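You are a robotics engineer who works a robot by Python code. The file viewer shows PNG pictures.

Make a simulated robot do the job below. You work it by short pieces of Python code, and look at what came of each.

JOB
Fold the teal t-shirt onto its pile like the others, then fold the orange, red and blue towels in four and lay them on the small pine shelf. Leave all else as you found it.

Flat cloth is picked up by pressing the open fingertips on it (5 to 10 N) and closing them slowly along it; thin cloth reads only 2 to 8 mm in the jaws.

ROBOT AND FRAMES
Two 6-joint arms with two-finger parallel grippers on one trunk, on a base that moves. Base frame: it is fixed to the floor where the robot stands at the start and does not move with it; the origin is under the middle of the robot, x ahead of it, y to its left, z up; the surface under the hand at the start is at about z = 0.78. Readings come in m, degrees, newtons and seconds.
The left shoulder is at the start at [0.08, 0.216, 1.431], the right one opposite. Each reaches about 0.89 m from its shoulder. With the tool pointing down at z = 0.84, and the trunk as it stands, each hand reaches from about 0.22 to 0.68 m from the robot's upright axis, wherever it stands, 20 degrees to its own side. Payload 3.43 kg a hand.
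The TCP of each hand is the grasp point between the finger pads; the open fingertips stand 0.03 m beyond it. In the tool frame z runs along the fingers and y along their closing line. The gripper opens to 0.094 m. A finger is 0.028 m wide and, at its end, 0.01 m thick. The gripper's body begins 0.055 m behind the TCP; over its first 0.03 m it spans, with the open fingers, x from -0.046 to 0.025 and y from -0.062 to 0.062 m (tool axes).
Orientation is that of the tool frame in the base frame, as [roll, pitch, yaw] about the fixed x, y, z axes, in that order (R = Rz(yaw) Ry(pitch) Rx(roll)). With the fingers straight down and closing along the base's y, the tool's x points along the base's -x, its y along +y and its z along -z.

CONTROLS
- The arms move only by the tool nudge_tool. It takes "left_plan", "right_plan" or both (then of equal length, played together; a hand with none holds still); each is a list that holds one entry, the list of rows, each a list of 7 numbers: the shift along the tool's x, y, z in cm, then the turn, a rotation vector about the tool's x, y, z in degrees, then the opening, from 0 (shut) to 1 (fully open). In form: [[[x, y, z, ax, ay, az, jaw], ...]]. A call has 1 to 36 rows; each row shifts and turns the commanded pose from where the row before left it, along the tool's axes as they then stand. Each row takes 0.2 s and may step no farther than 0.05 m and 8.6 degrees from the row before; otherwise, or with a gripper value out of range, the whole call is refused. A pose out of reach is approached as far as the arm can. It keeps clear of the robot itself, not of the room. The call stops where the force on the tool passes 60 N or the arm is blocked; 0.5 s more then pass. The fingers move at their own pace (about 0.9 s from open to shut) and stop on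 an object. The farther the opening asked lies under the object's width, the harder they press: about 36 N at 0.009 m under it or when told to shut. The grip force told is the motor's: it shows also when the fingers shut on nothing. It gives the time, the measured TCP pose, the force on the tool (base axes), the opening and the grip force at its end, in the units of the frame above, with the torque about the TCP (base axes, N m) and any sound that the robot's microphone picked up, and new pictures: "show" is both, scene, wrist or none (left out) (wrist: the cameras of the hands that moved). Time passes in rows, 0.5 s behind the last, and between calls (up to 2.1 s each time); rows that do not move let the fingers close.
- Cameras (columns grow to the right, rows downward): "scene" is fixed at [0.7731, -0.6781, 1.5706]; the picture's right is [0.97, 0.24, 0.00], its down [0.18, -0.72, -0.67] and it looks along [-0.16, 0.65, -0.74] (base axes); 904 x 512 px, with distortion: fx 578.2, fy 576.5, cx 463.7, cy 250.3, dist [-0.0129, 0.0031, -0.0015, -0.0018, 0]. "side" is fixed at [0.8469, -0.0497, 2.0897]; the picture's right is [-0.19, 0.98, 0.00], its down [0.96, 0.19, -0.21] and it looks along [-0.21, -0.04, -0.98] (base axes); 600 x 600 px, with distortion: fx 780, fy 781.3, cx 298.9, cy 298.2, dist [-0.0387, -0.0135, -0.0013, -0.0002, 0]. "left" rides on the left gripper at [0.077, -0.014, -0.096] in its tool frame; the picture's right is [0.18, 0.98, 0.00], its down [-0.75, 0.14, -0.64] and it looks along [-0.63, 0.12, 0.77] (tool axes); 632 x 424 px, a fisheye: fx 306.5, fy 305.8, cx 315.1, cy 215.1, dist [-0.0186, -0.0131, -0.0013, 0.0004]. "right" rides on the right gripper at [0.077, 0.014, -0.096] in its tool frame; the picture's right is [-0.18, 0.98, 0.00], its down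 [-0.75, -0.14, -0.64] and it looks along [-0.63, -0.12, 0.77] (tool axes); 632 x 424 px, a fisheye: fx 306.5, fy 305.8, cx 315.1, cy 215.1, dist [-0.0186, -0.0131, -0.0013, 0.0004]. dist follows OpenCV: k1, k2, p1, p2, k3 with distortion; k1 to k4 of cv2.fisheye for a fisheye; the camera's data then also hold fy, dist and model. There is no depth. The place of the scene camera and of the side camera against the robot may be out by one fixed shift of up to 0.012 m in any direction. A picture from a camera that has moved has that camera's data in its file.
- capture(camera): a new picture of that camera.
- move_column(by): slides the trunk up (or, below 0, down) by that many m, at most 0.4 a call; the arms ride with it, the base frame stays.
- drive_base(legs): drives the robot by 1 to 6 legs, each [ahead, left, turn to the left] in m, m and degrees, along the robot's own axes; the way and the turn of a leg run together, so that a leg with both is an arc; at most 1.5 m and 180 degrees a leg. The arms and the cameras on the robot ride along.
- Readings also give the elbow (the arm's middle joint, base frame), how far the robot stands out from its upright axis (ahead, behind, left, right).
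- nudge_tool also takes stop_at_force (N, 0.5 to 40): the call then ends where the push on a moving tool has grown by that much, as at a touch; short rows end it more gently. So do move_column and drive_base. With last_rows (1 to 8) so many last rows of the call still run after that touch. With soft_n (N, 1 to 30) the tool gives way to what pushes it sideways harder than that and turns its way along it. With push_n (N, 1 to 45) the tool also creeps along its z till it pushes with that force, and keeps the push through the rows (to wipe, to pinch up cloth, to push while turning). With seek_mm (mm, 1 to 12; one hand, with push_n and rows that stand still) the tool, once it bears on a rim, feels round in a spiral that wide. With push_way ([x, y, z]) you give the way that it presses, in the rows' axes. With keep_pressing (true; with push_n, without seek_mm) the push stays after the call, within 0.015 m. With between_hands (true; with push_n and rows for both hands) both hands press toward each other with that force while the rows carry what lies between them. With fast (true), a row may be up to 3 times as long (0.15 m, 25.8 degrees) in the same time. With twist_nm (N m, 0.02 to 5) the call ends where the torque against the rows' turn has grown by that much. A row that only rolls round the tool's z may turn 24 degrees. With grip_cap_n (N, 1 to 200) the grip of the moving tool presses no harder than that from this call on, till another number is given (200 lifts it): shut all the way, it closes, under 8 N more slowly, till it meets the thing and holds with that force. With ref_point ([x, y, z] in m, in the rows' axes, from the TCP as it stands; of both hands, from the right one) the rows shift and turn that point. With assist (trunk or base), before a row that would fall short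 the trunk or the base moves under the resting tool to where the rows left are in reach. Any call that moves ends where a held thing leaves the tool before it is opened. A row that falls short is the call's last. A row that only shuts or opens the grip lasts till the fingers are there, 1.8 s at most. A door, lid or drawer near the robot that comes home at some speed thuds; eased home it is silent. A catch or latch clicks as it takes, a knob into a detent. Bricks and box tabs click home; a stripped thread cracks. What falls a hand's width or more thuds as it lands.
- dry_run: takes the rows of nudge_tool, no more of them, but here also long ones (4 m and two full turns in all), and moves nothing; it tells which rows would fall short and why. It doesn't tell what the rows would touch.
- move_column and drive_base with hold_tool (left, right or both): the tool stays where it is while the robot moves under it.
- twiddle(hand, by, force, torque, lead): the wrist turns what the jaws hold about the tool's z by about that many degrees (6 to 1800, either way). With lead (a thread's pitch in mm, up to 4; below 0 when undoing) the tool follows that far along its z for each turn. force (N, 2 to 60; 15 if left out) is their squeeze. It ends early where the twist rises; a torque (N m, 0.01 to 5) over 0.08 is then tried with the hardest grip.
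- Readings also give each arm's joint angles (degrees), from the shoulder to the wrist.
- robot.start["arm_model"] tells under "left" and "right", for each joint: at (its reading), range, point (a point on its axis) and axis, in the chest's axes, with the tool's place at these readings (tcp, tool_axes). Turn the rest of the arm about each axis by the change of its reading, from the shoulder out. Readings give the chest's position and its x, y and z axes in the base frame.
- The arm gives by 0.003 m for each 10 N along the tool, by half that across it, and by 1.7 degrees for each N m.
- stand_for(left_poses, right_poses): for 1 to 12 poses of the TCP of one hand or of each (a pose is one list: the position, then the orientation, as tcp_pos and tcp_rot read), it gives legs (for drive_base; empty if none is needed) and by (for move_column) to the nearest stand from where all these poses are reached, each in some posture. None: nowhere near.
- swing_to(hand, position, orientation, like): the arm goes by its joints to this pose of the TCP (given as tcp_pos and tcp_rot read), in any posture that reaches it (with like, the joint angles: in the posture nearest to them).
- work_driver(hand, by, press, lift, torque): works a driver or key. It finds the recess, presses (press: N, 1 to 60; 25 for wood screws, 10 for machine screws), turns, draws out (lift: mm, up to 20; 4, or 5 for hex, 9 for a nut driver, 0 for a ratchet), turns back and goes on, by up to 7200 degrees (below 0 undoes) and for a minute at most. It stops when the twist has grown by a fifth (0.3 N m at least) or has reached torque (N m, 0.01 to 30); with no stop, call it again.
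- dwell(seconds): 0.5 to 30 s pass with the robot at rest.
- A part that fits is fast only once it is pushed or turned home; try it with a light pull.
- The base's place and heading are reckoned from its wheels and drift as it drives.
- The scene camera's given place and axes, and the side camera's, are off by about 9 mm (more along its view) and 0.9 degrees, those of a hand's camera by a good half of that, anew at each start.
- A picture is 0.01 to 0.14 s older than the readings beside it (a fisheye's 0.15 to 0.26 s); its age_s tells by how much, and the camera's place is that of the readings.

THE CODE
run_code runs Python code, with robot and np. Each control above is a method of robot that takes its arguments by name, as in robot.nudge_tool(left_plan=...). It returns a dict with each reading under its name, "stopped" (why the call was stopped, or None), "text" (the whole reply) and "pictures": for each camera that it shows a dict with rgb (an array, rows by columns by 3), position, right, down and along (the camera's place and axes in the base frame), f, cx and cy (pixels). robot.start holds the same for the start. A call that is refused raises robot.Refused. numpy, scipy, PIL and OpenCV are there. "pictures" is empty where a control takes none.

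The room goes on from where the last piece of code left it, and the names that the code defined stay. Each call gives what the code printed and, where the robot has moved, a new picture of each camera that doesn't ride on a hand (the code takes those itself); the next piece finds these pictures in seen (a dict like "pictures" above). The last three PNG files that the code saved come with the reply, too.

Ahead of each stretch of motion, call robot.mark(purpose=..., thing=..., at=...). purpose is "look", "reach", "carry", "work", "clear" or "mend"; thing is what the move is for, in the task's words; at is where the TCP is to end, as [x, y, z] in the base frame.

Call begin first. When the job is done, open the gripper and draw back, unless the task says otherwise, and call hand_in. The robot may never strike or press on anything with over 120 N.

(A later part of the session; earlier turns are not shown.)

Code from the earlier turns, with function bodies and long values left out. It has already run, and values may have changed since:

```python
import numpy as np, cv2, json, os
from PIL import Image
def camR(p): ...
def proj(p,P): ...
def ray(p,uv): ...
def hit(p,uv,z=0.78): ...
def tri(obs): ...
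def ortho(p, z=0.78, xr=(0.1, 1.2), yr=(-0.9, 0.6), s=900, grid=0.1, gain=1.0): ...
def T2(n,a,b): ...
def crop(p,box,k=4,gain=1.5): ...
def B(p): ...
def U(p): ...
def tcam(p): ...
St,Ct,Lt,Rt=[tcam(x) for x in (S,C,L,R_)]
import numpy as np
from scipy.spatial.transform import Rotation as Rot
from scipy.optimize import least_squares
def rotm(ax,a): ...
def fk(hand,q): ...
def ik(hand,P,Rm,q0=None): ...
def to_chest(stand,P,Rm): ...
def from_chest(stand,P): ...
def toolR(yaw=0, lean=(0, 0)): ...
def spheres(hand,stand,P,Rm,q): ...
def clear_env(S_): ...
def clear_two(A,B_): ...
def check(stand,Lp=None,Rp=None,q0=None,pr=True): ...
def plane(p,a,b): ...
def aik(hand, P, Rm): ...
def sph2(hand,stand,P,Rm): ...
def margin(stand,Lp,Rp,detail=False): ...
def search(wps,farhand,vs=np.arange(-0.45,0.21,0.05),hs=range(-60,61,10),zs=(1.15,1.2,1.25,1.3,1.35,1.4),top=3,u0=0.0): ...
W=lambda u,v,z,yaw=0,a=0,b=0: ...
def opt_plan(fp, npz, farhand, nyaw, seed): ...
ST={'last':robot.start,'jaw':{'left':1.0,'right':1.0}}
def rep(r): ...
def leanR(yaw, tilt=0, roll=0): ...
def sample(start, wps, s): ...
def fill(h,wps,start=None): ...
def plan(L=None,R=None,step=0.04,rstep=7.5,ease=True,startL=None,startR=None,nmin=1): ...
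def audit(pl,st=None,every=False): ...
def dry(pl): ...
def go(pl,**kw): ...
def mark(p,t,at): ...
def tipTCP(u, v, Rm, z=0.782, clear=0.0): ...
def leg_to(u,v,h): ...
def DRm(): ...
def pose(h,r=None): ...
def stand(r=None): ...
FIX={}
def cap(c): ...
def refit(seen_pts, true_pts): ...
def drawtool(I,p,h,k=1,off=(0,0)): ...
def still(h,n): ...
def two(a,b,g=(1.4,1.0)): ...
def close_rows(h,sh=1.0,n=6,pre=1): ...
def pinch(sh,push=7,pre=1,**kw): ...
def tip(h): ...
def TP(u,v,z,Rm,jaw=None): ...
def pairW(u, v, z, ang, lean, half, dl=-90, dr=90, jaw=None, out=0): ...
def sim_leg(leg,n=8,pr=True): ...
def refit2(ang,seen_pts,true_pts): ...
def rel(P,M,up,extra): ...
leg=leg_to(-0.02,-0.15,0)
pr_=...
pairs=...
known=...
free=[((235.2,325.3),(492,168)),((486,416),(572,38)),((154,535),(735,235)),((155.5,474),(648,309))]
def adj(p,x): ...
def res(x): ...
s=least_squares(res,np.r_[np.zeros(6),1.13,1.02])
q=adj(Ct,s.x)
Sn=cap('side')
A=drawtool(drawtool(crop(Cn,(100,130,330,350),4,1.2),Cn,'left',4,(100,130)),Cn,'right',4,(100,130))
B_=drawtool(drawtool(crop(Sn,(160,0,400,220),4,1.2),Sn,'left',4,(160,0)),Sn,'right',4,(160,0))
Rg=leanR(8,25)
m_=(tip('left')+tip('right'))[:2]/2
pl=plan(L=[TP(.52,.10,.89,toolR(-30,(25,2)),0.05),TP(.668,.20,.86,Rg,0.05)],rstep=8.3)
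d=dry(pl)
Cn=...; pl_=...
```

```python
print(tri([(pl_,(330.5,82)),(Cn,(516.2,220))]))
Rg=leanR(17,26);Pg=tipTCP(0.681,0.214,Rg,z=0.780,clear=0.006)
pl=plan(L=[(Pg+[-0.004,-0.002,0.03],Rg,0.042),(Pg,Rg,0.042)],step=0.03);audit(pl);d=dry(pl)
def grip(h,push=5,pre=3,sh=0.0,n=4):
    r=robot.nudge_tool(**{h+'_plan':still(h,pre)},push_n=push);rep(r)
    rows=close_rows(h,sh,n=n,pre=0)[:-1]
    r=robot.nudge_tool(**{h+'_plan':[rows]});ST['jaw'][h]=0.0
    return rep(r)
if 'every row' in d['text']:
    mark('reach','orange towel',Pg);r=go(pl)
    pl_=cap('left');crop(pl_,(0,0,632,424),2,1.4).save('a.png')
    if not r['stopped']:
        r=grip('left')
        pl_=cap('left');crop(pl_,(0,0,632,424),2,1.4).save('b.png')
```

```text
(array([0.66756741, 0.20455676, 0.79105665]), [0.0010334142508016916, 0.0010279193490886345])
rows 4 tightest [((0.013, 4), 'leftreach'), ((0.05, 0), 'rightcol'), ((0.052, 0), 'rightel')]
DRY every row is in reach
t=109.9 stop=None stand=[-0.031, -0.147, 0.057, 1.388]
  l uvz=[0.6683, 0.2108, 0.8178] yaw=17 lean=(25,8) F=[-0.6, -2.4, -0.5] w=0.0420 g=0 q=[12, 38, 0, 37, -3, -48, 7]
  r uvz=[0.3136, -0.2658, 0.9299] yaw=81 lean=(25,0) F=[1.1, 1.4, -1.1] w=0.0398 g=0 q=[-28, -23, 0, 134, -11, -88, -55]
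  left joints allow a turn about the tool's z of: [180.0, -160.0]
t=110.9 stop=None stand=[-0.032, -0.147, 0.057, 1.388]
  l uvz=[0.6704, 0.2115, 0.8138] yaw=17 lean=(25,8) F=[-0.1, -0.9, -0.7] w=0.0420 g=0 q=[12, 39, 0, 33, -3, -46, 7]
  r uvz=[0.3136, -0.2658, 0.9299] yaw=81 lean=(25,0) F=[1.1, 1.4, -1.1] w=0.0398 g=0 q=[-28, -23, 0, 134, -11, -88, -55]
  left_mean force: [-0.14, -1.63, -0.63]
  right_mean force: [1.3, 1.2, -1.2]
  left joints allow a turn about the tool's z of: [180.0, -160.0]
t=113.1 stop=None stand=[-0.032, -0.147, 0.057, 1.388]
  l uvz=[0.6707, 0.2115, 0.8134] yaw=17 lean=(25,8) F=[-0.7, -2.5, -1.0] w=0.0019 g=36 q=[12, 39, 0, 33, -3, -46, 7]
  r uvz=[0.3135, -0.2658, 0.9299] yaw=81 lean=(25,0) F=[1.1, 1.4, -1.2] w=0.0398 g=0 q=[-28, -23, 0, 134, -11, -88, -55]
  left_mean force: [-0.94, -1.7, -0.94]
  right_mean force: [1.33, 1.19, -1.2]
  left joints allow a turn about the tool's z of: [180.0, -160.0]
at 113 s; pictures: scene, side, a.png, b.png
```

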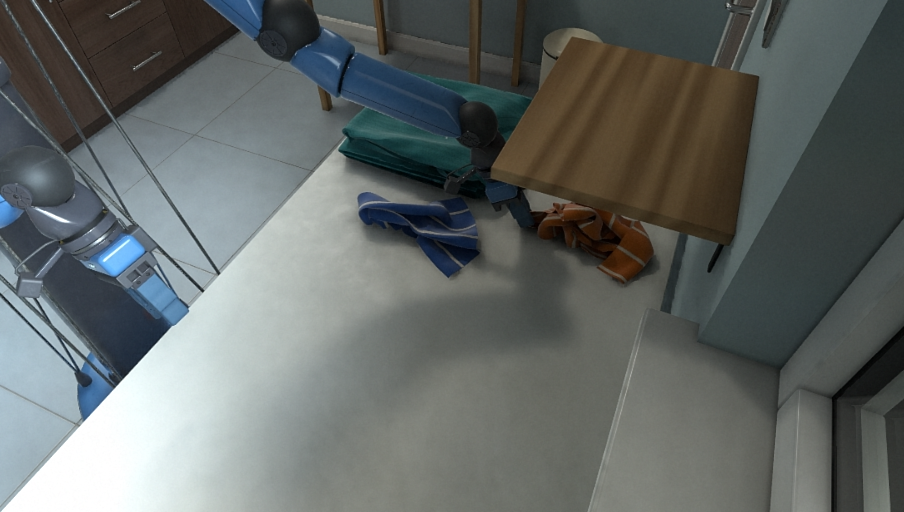

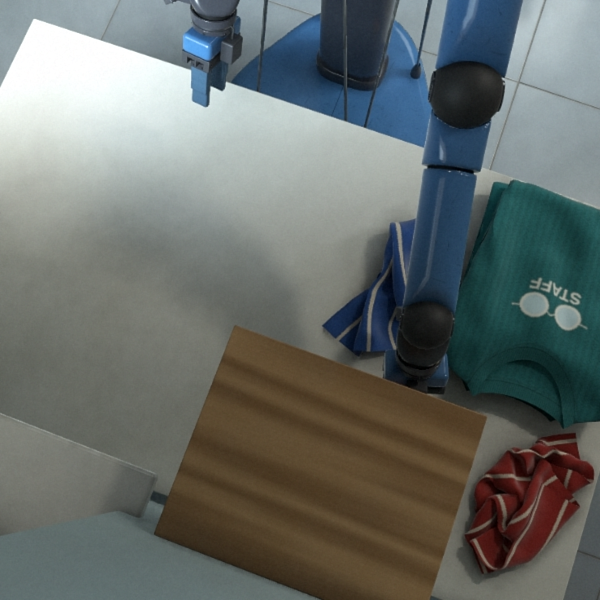

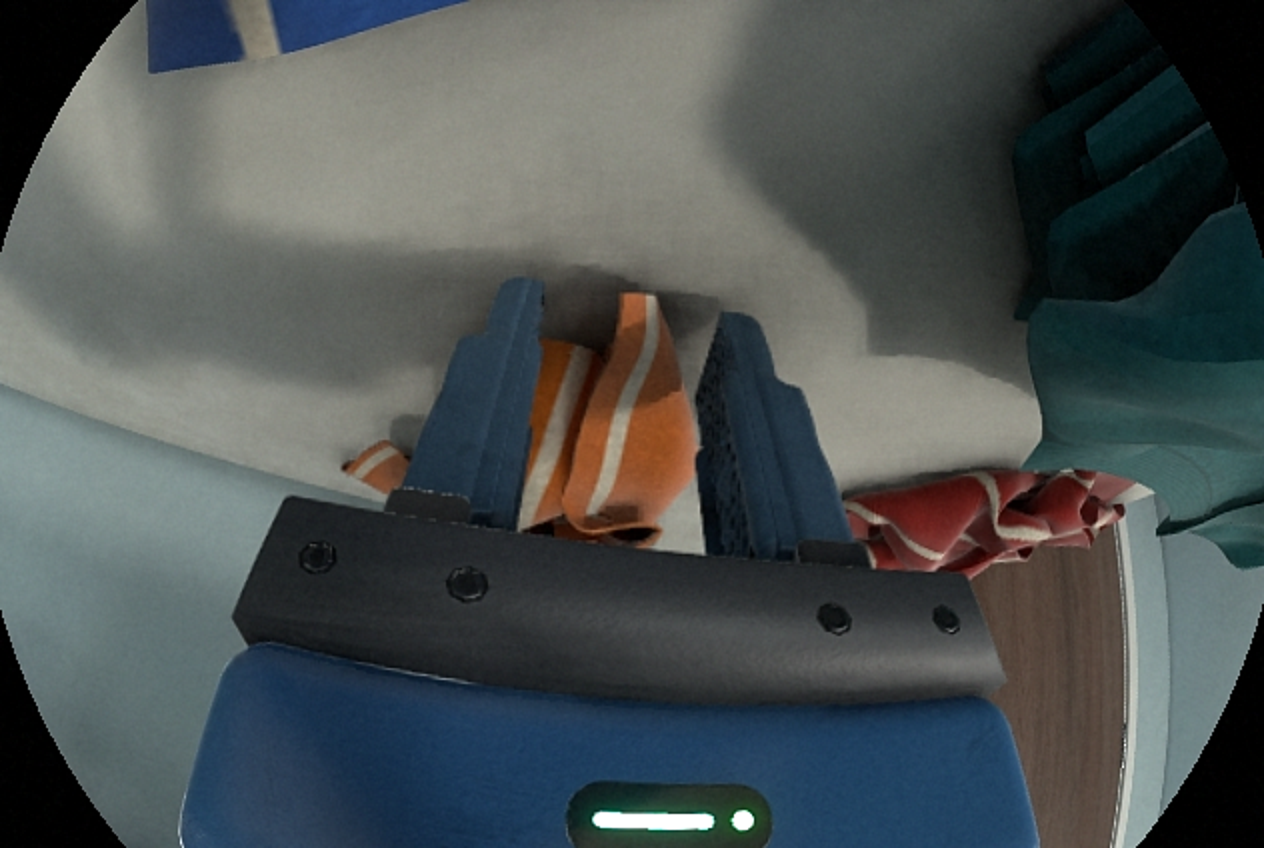

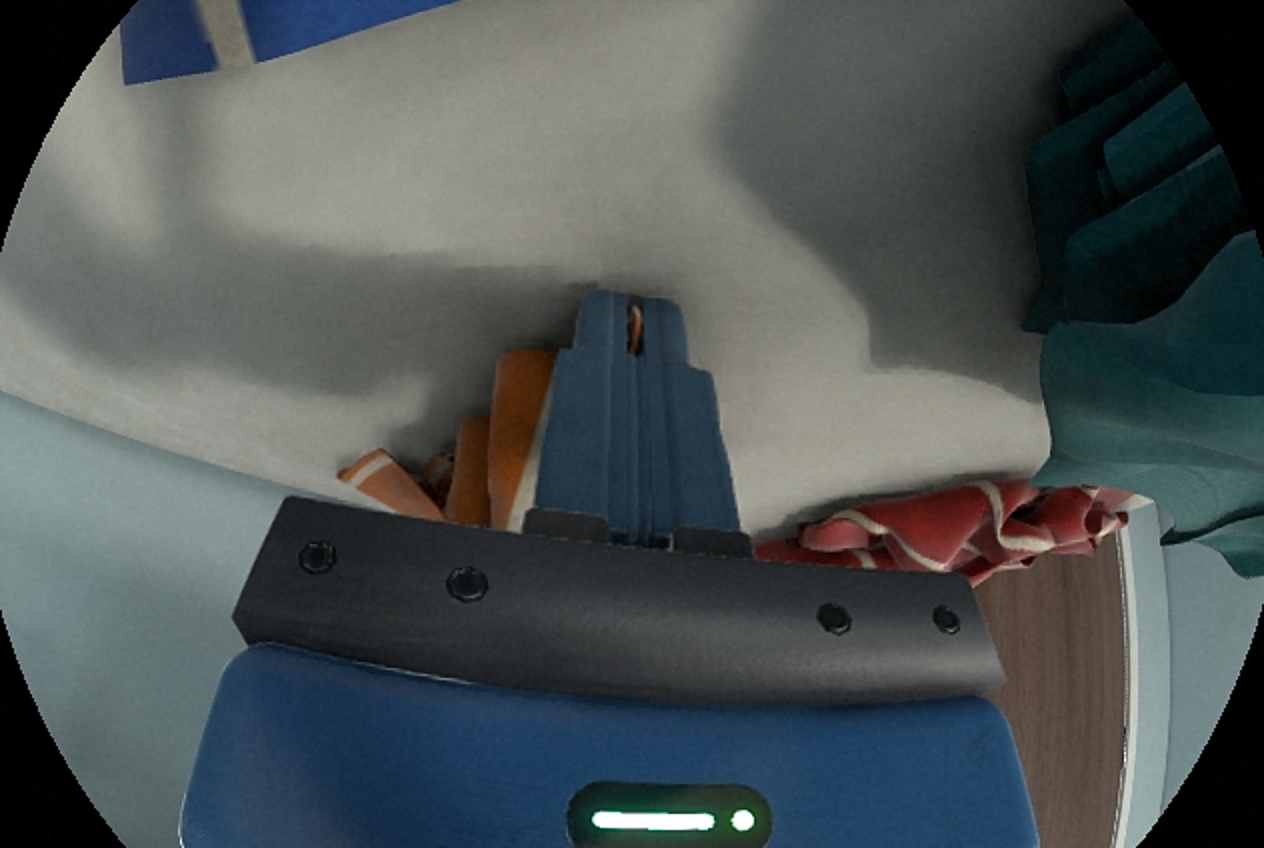

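```python
Lw=[TP(.674,.195,.86,toolR(10,(28,5))),TP(.655,.11,1.0,toolR(-20,(32,0))),TP(.635,-.03,1.17,toolR(-60,(42,-8))),TP(.55,-.16,1.27,toolR(-90,(55,-12)))]
pl=plan(L=Lw,step=0.035,rstep=7);audit(pl);d=dry(pl)
def views(gs=1.3,box_c=(100,0,620,480),box_s=(60,80,400,400)):
    global Cn,Sn,pl_,pr_
    Cn,Sn,pl_,pr_=cap('scene'),cap('side'),cap('left'),cap('right')
    crop(Cn,box_c,3,gs).save('a.png');crop(Sn,box_s,4,gs).save('b.png');two(pl_,pr_,(1.2,1.2)).save('c.png')
if 'every row' in d['text']:
    mark('carry','orange towel',Lw[-1][0]);r=go(pl);views()
```

```text
rows 20 tightest [((0.008, 0), 'leftreach'), ((0.03, 19), 'leftj6'), ((0.05, 0), 'rightcol'), ((0.052, 0), 'rightel'), ((0.052, 7), 'leftshelf')]
DRY every row is in reach
t=117.8 stop=None stand=[-0.031, -0.147, 0.057, 1.388]
  l uvz=[0.5262, -0.1546, 1.287] yaw=-81 lean=(56,-18) F=[0.3, -3.0, -0.8] w=0.0019 g=36 q=[-31, 34, 0, 129, -16, -107, -72]
  r uvz=[0.3137, -0.2659, 0.9299] yaw=81 lean=(25,0) F=[1.1, 0.6, -1.5] w=0.0398 g=0 q=[-28, -23, 0, 134, -11, -88, -55]
  left joints allow a turn about the tool's z of: [100.0, -240.0]
at 118 s; pictures: scene, side, a.png, b.png, c.png
```

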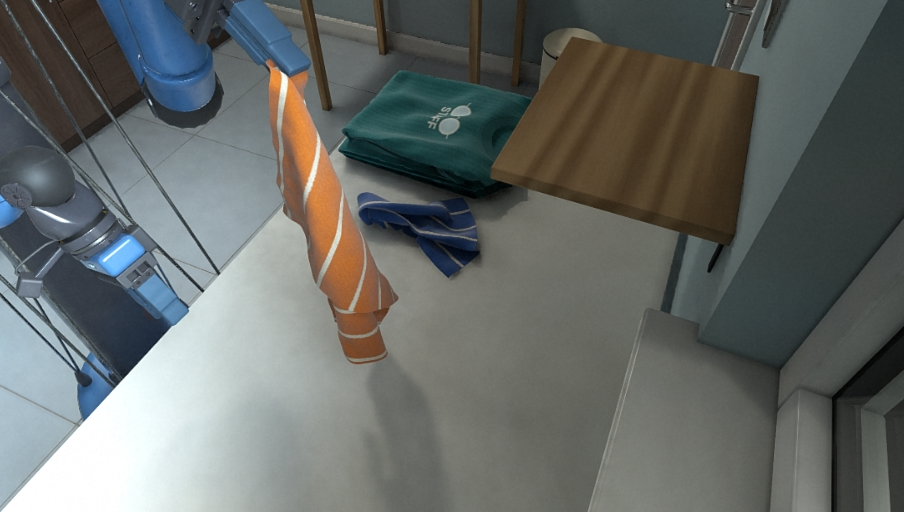

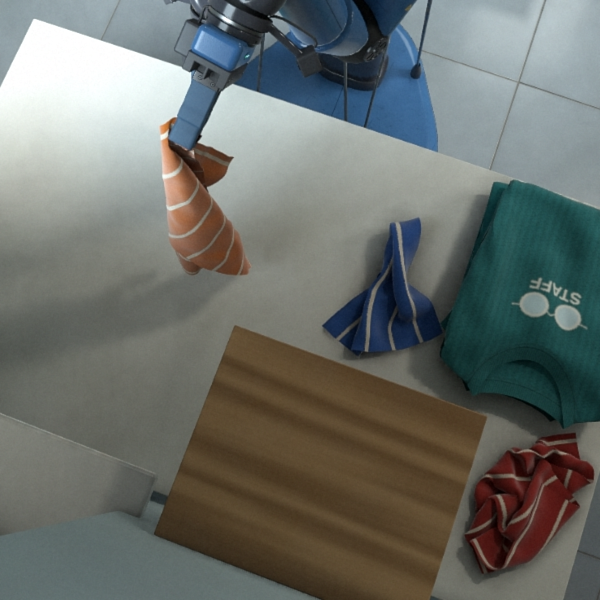

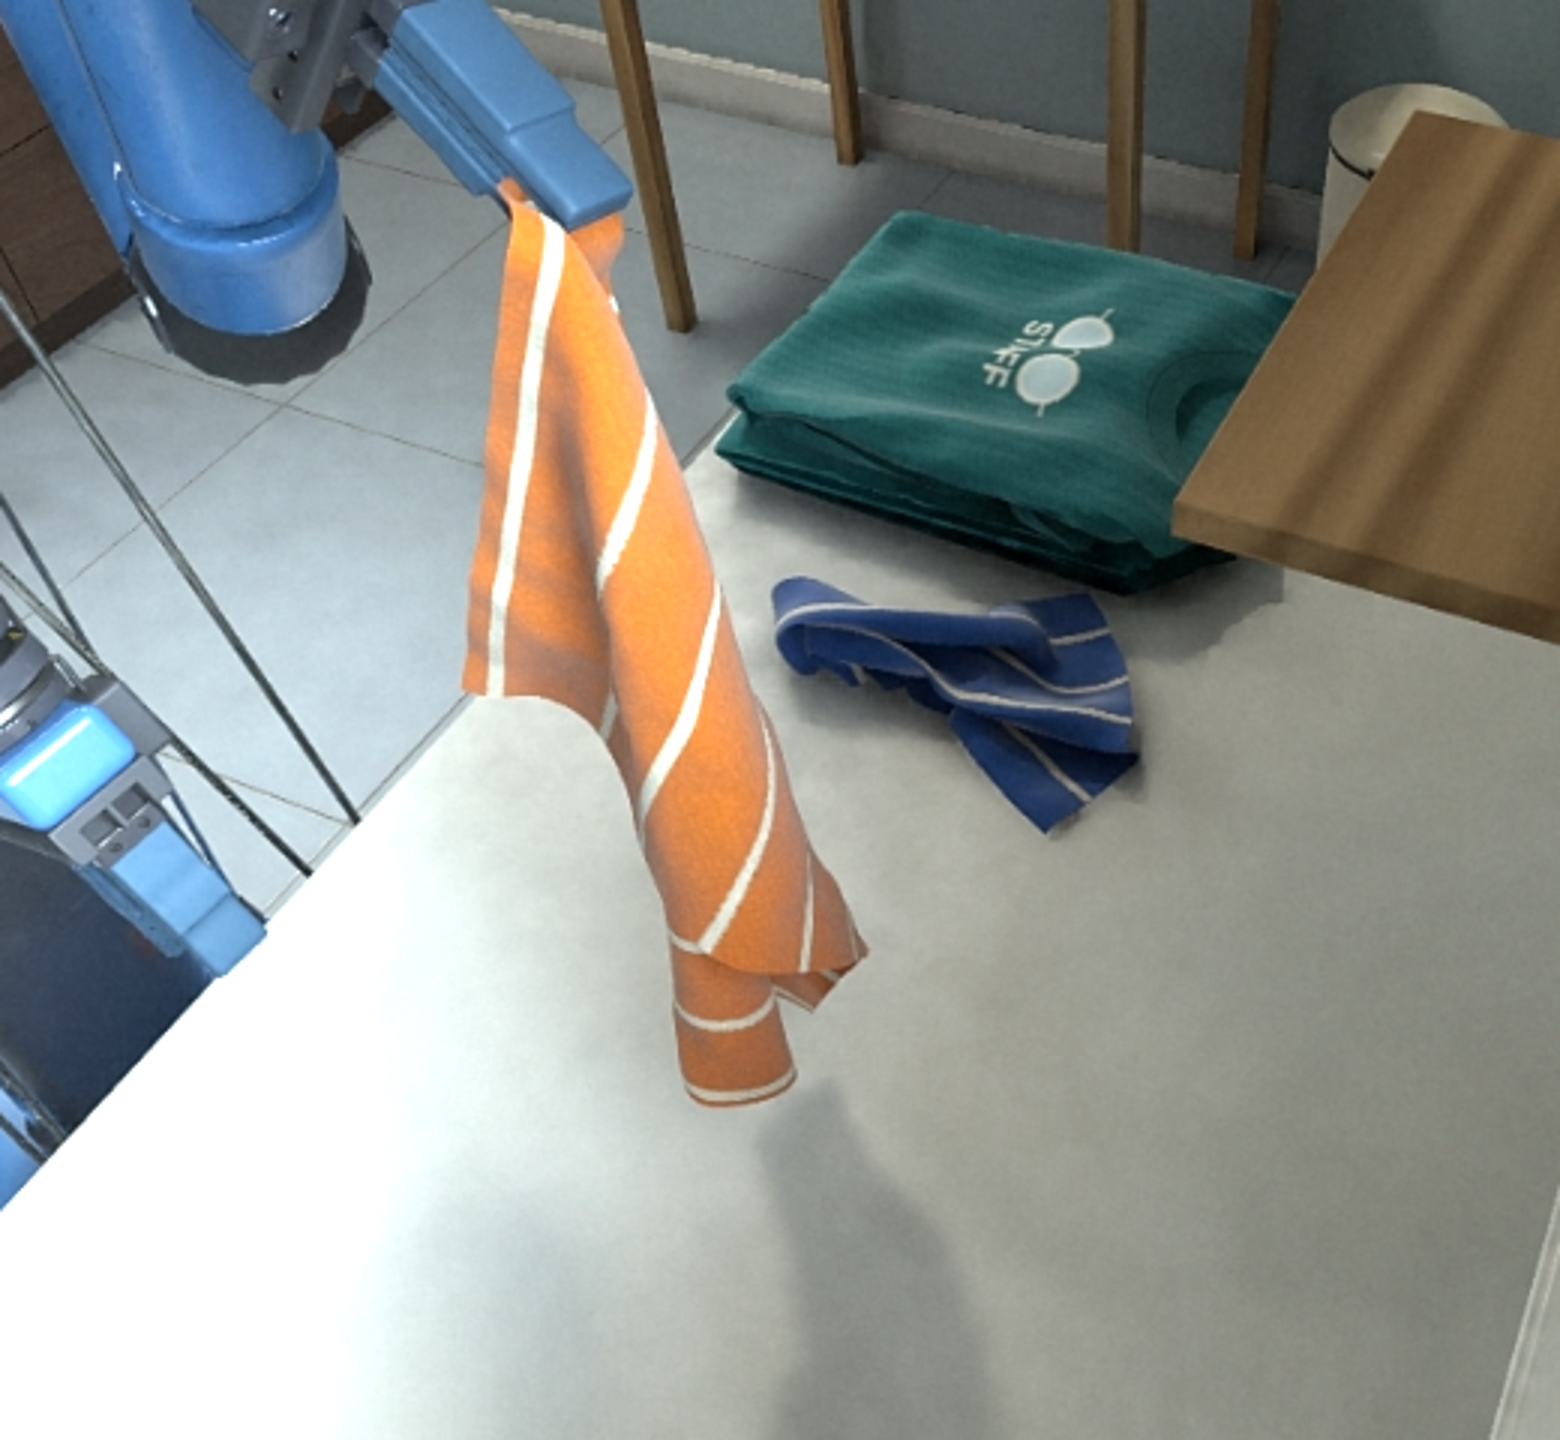

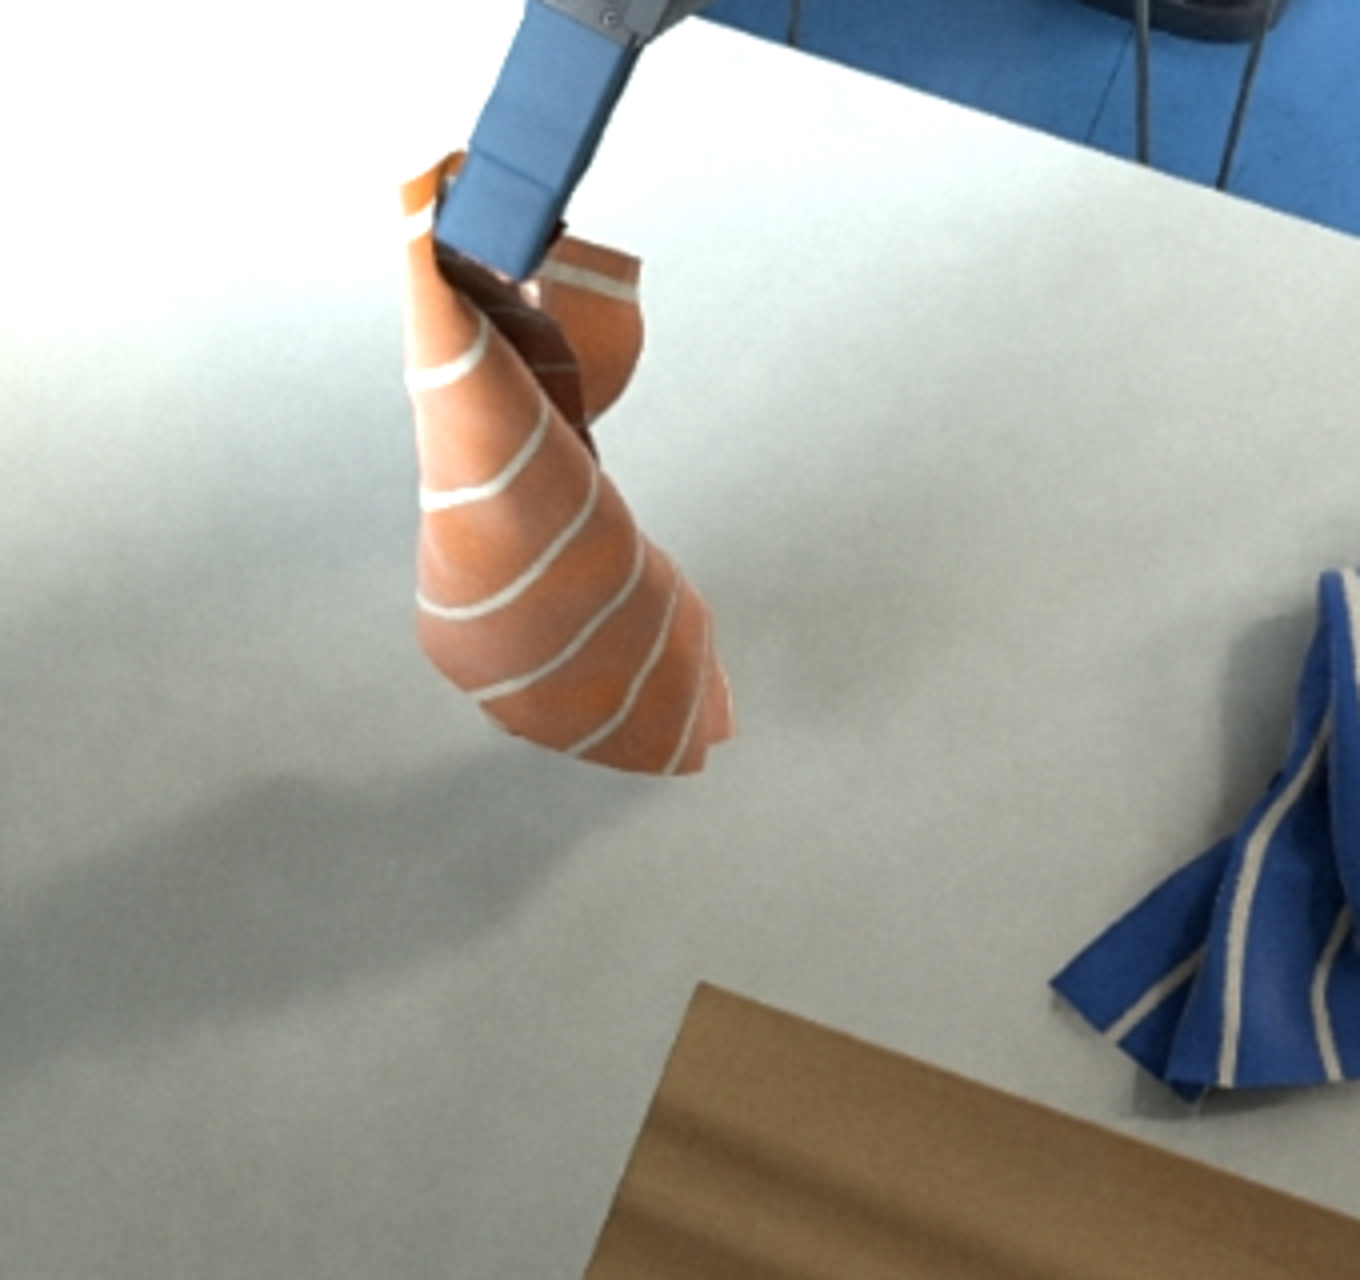

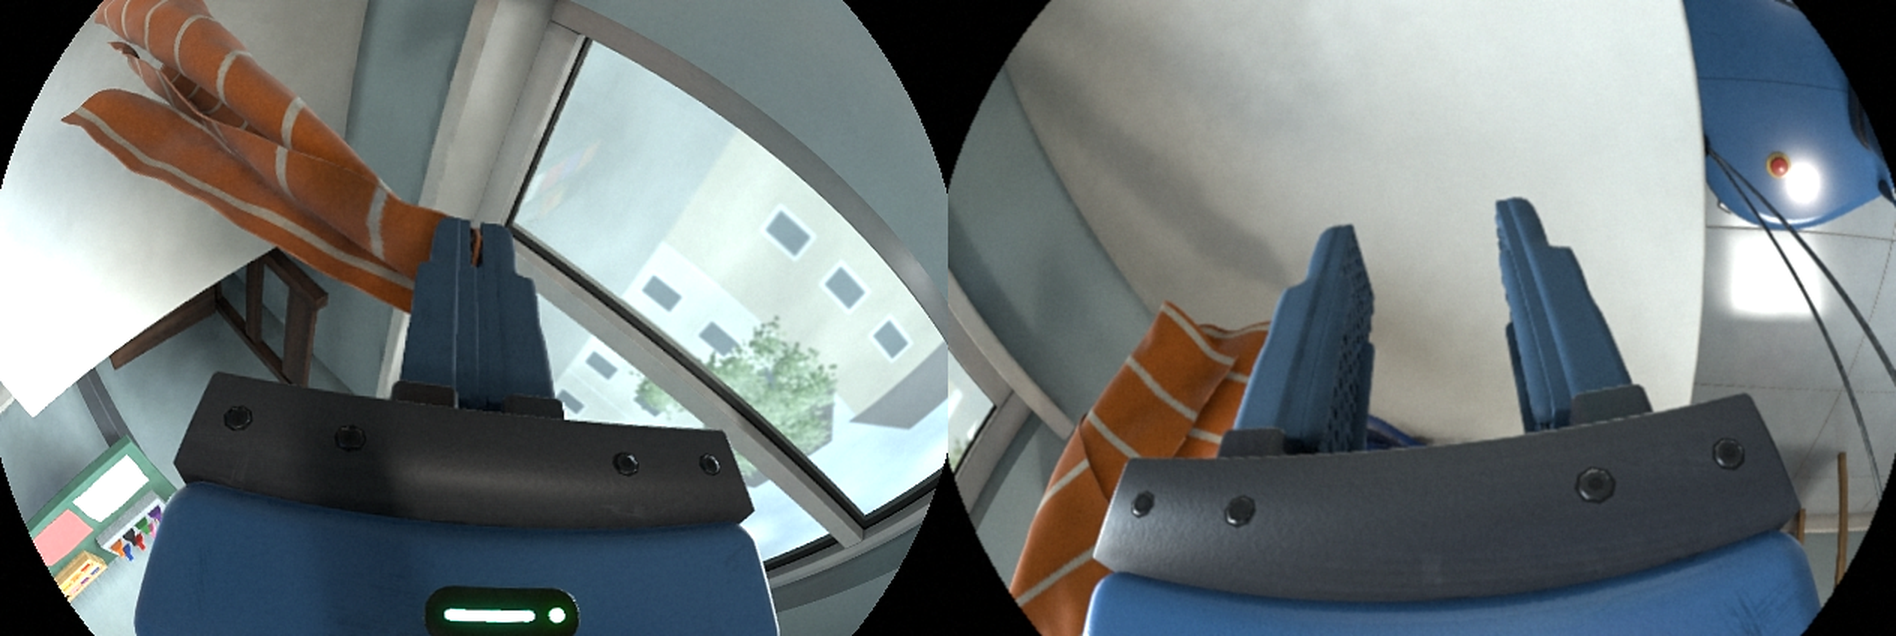

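```python
def moving():
    a=cap('scene');r=robot.dwell(seconds=1.0);ST['last']=r;b=cap('scene')
    d=np.abs(cv2.blur(a['rgb'].astype(float),(3,3))-cv2.blur(b['rgb'].astype(float),(3,3))).max(-1);print('t',r['time'],'changed px',int((d>30).sum()));return (d>30).sum()
for i in range(4):
    if moving()<150: break
views()
```

```text
t 121.3 changed px 2698
t 122.6 changed px 2213
t 123.8 changed px 2946
t 124.9 changed px 1802
at 125 s; pictures: scene, side, a.png, b.png, c.png
```

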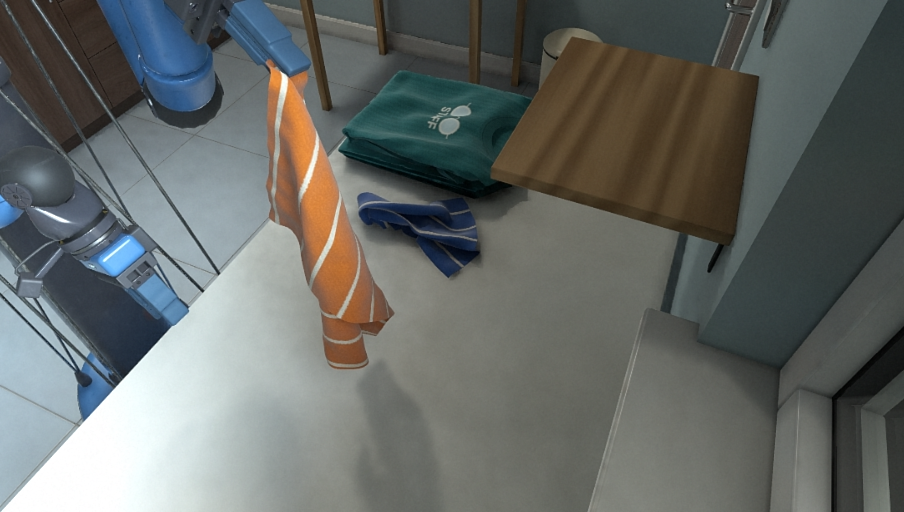

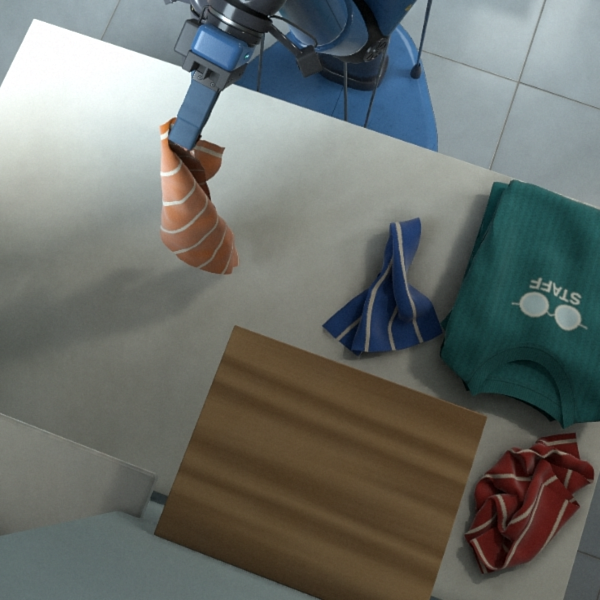

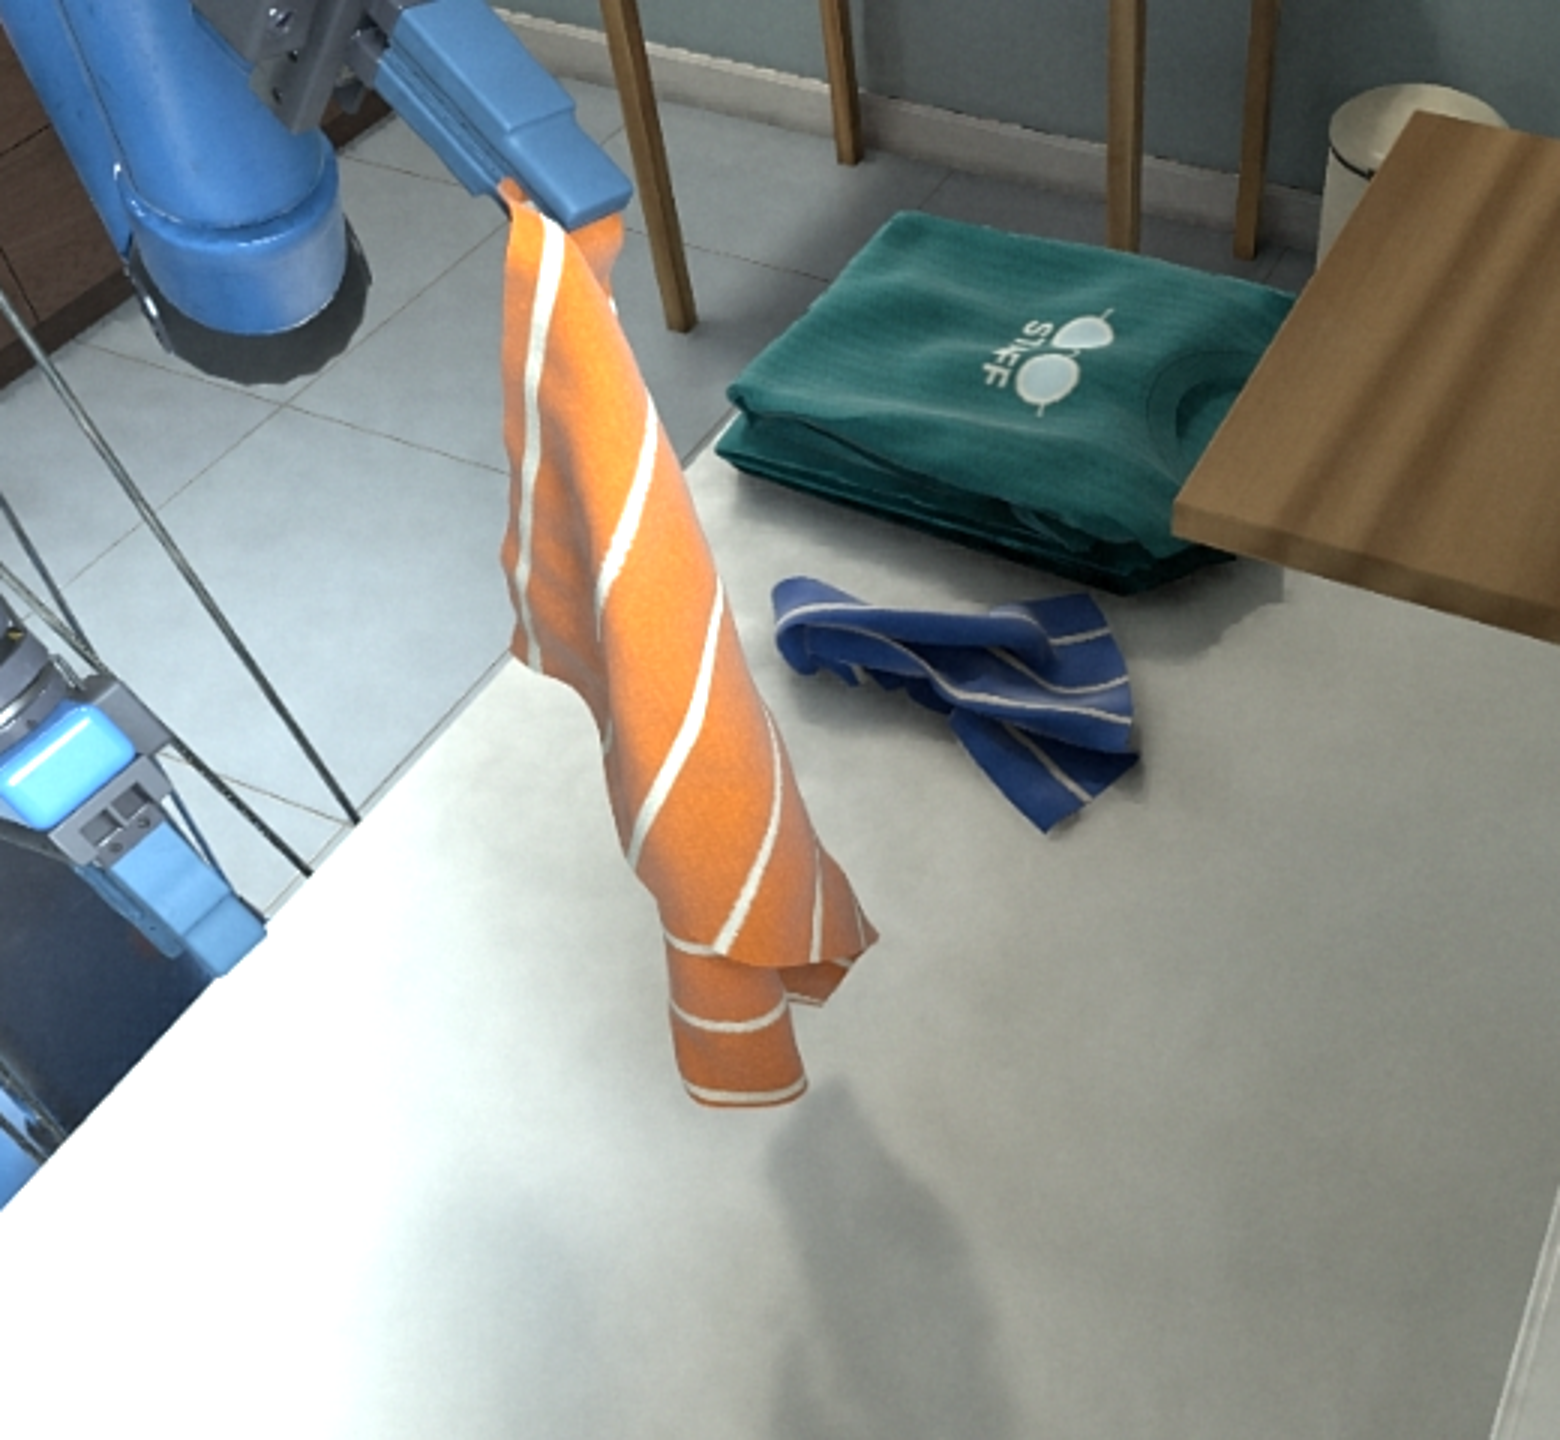

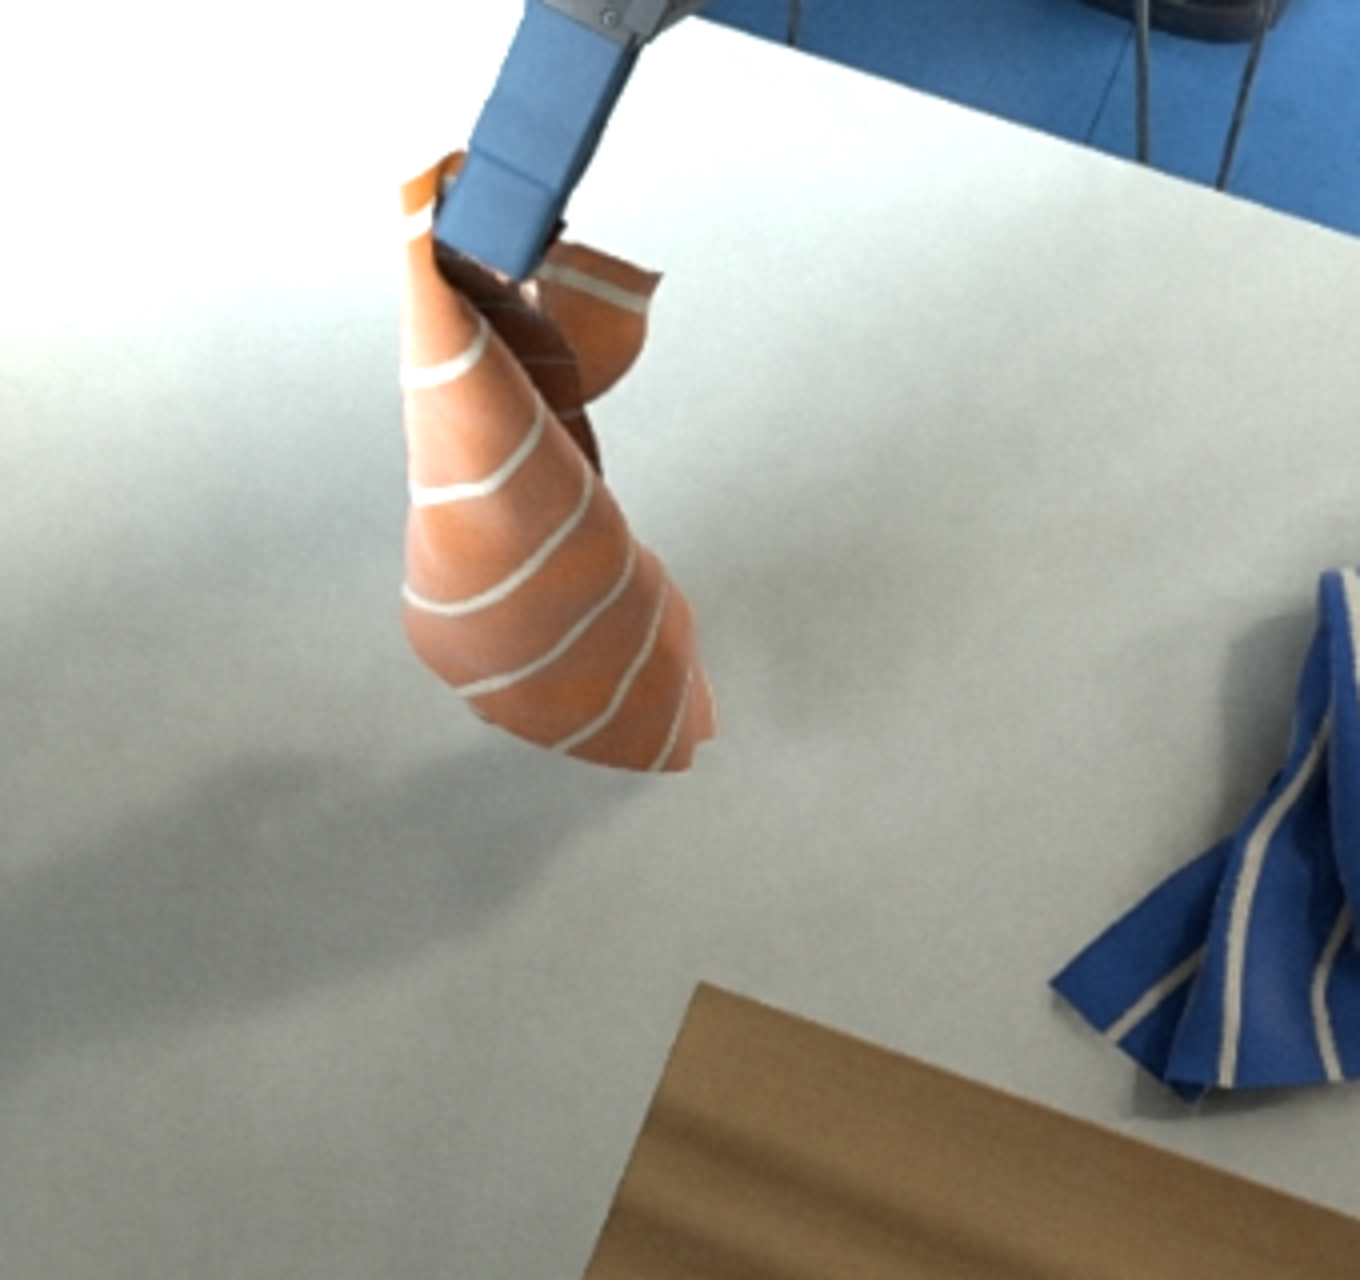

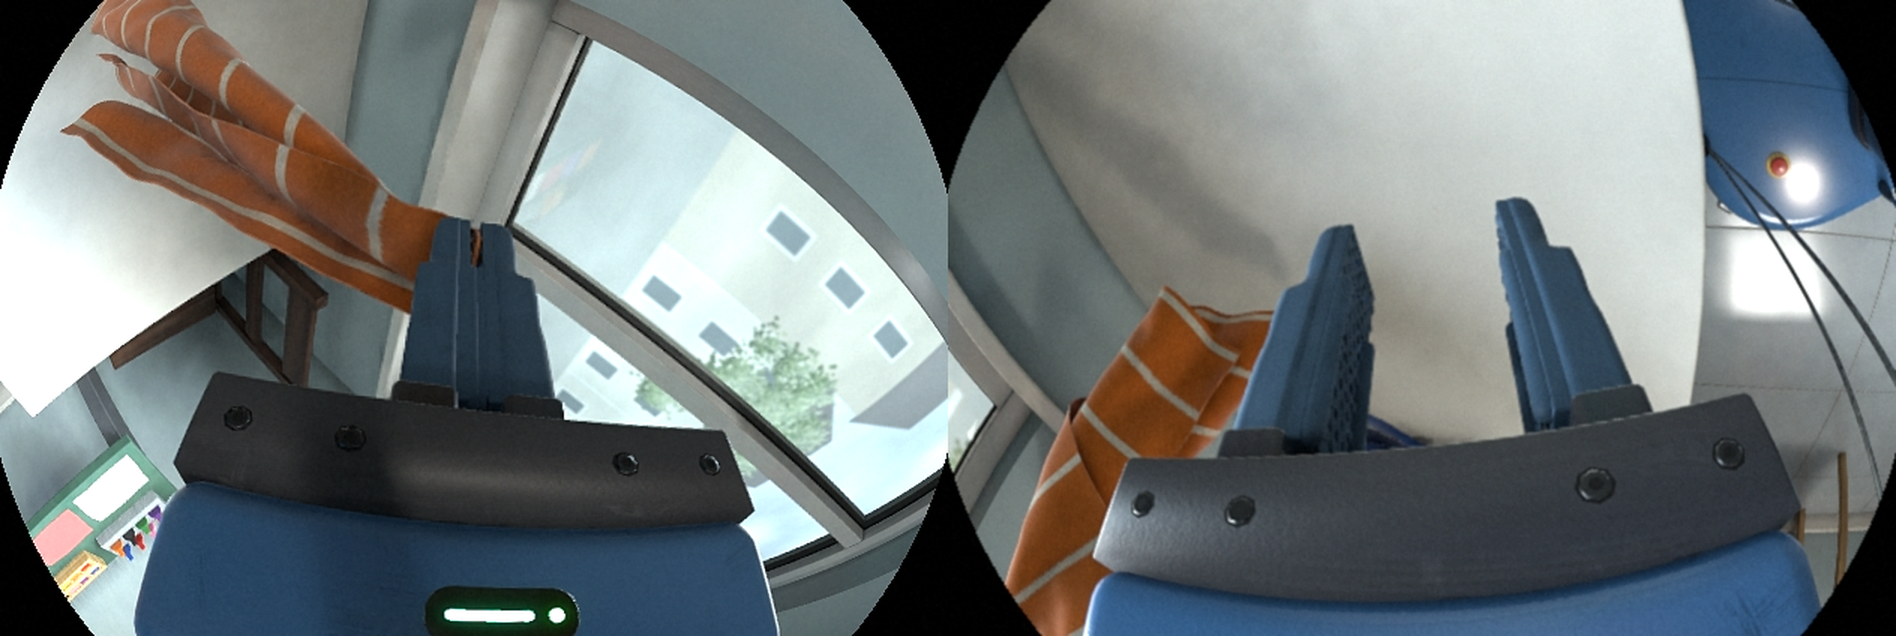

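```python
print('tipL',tip('left').round(3))
print('corner',tri([(Cn,(270.7,218)),(Sn,(225.5,148.5))]),tri([(Cn,(270.7,218)),(pl_,(41.3,87.3))]))
print('stripe1 end',tri([(Cn,(279,223.5)),(Sn,(222,156))]))
print('stripe2 end',tri([(Cn,(302.5,249)),(Sn,(206,182))]))
print('bottom',tri([(Cn,(331,365)),(pr_,((1165-948)/1.5,288/1.5))]),tri([(Cn,(368,363)),(pr_,((1165-948)/1.5,288/1.5))]))
print('long corner',tri([(Cn,(374,334.5)),(pl_,(99/1.5,58/1.5))]))
print('L finger',tri([(Cn,(100+605/3,215/3)),(Sn,(60+478/4,80+262/4))]),(tip('left')+0.011*pose('left')[1][:,1]).round(4))
```

```text
tipL [ 0.55 -0.16  1.27]
corner (array([ 0.46266265, -0.16858403,  1.05757762]), [0.000535094478191557, 0.0005441552837285143]) (array([ 0.46358085, -0.16878494,  1.058412  ]), [0.0009112360076400149, 0.0009166126799390542])
stripe1 end (array([ 0.47406215, -0.16980813,  1.05387001]), [9.191343919773857e-05, 0.00013450056379522924])
stripe2 end (array([ 0.51194696, -0.18159117,  1.03560676]), [0.000461679946683711, 0.00047127621202718305])
bottom (array([ 0.55853351, -0.23980968,  0.88439599]), [0.00019852829943101588, 0.00021799531843014238]) (array([ 0.59925935, -0.21983518,  0.87165767]), [0.007291009626156781, 0.007290983039121557])
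long corner (array([ 0.55119166, -0.17580786,  0.85501017]), [0.029166064555790634, 0.029164389953053902])
L finger (array([ 0.55851052, -0.16482449,  1.27886374]), [0.0005714183579136714, 0.0005758841758202063]) [ 0.5568 -0.1591  1.2792]
at 125 s; pictures: none, as the robot has not moved
```

```python
Rz=lambda a:Rot.from_euler('z',a,degrees=True).as_matrix()
ML=pose('left')[1]
Lw=[TP(.555,-.155,1.215,Rz(12)@ML),TP(.56,-.15,1.155,Rz(20)@ML)]
Rw=[TP(.37,-.24,.935,toolR(45,(45,8)),0.05),TP(.42,-.20,.972,leanR(10,68),0.06)]
pl=plan(L=Lw,R=Rw,step=0.02,rstep=8);audit(pl);d=dry(pl)
if 'every row' in d['text']:
    mark('reach','orange towel',Rw[-1][0]);r=go(pl);views(box_c=(130,100,480,450),box_s=(100,80,340,320))
```

```text
rows 12 tightest [((0.03, 0), 'leftj6'), ((0.036, 11), 'leftcol'), ((0.042, 12), 'rightcol'), ((0.048, 3), 'rightel'), ((0.08, 12), 'two')]
DRY every row is in reach
t=128.6 stop=None stand=[-0.032, -0.147, 0.052, 1.388]
  l uvz=[0.5352, -0.1539, 1.1716] yaw=-61 lean=(56,11) F=[0.1, -1.4, -3.1] w=0.0019 g=36 q=[-38, 22, 0, 118, -36, -93, -51]
  r uvz=[0.3922, -0.2044, 0.9833] yaw=10 lean=(68,23) F=[-1.2, 0.7, -3.7] w=0.0608 g=0 q=[-38, -25, 0, 124, -41, -42, 44]
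  left joints allow a turn about the tool's z of: [120.0, -220.0]
  right joints allow a turn about the tool's z of: [120.0, -210.0]
at 129 s; pictures: scene, side, a.png, b.png, c.png
```

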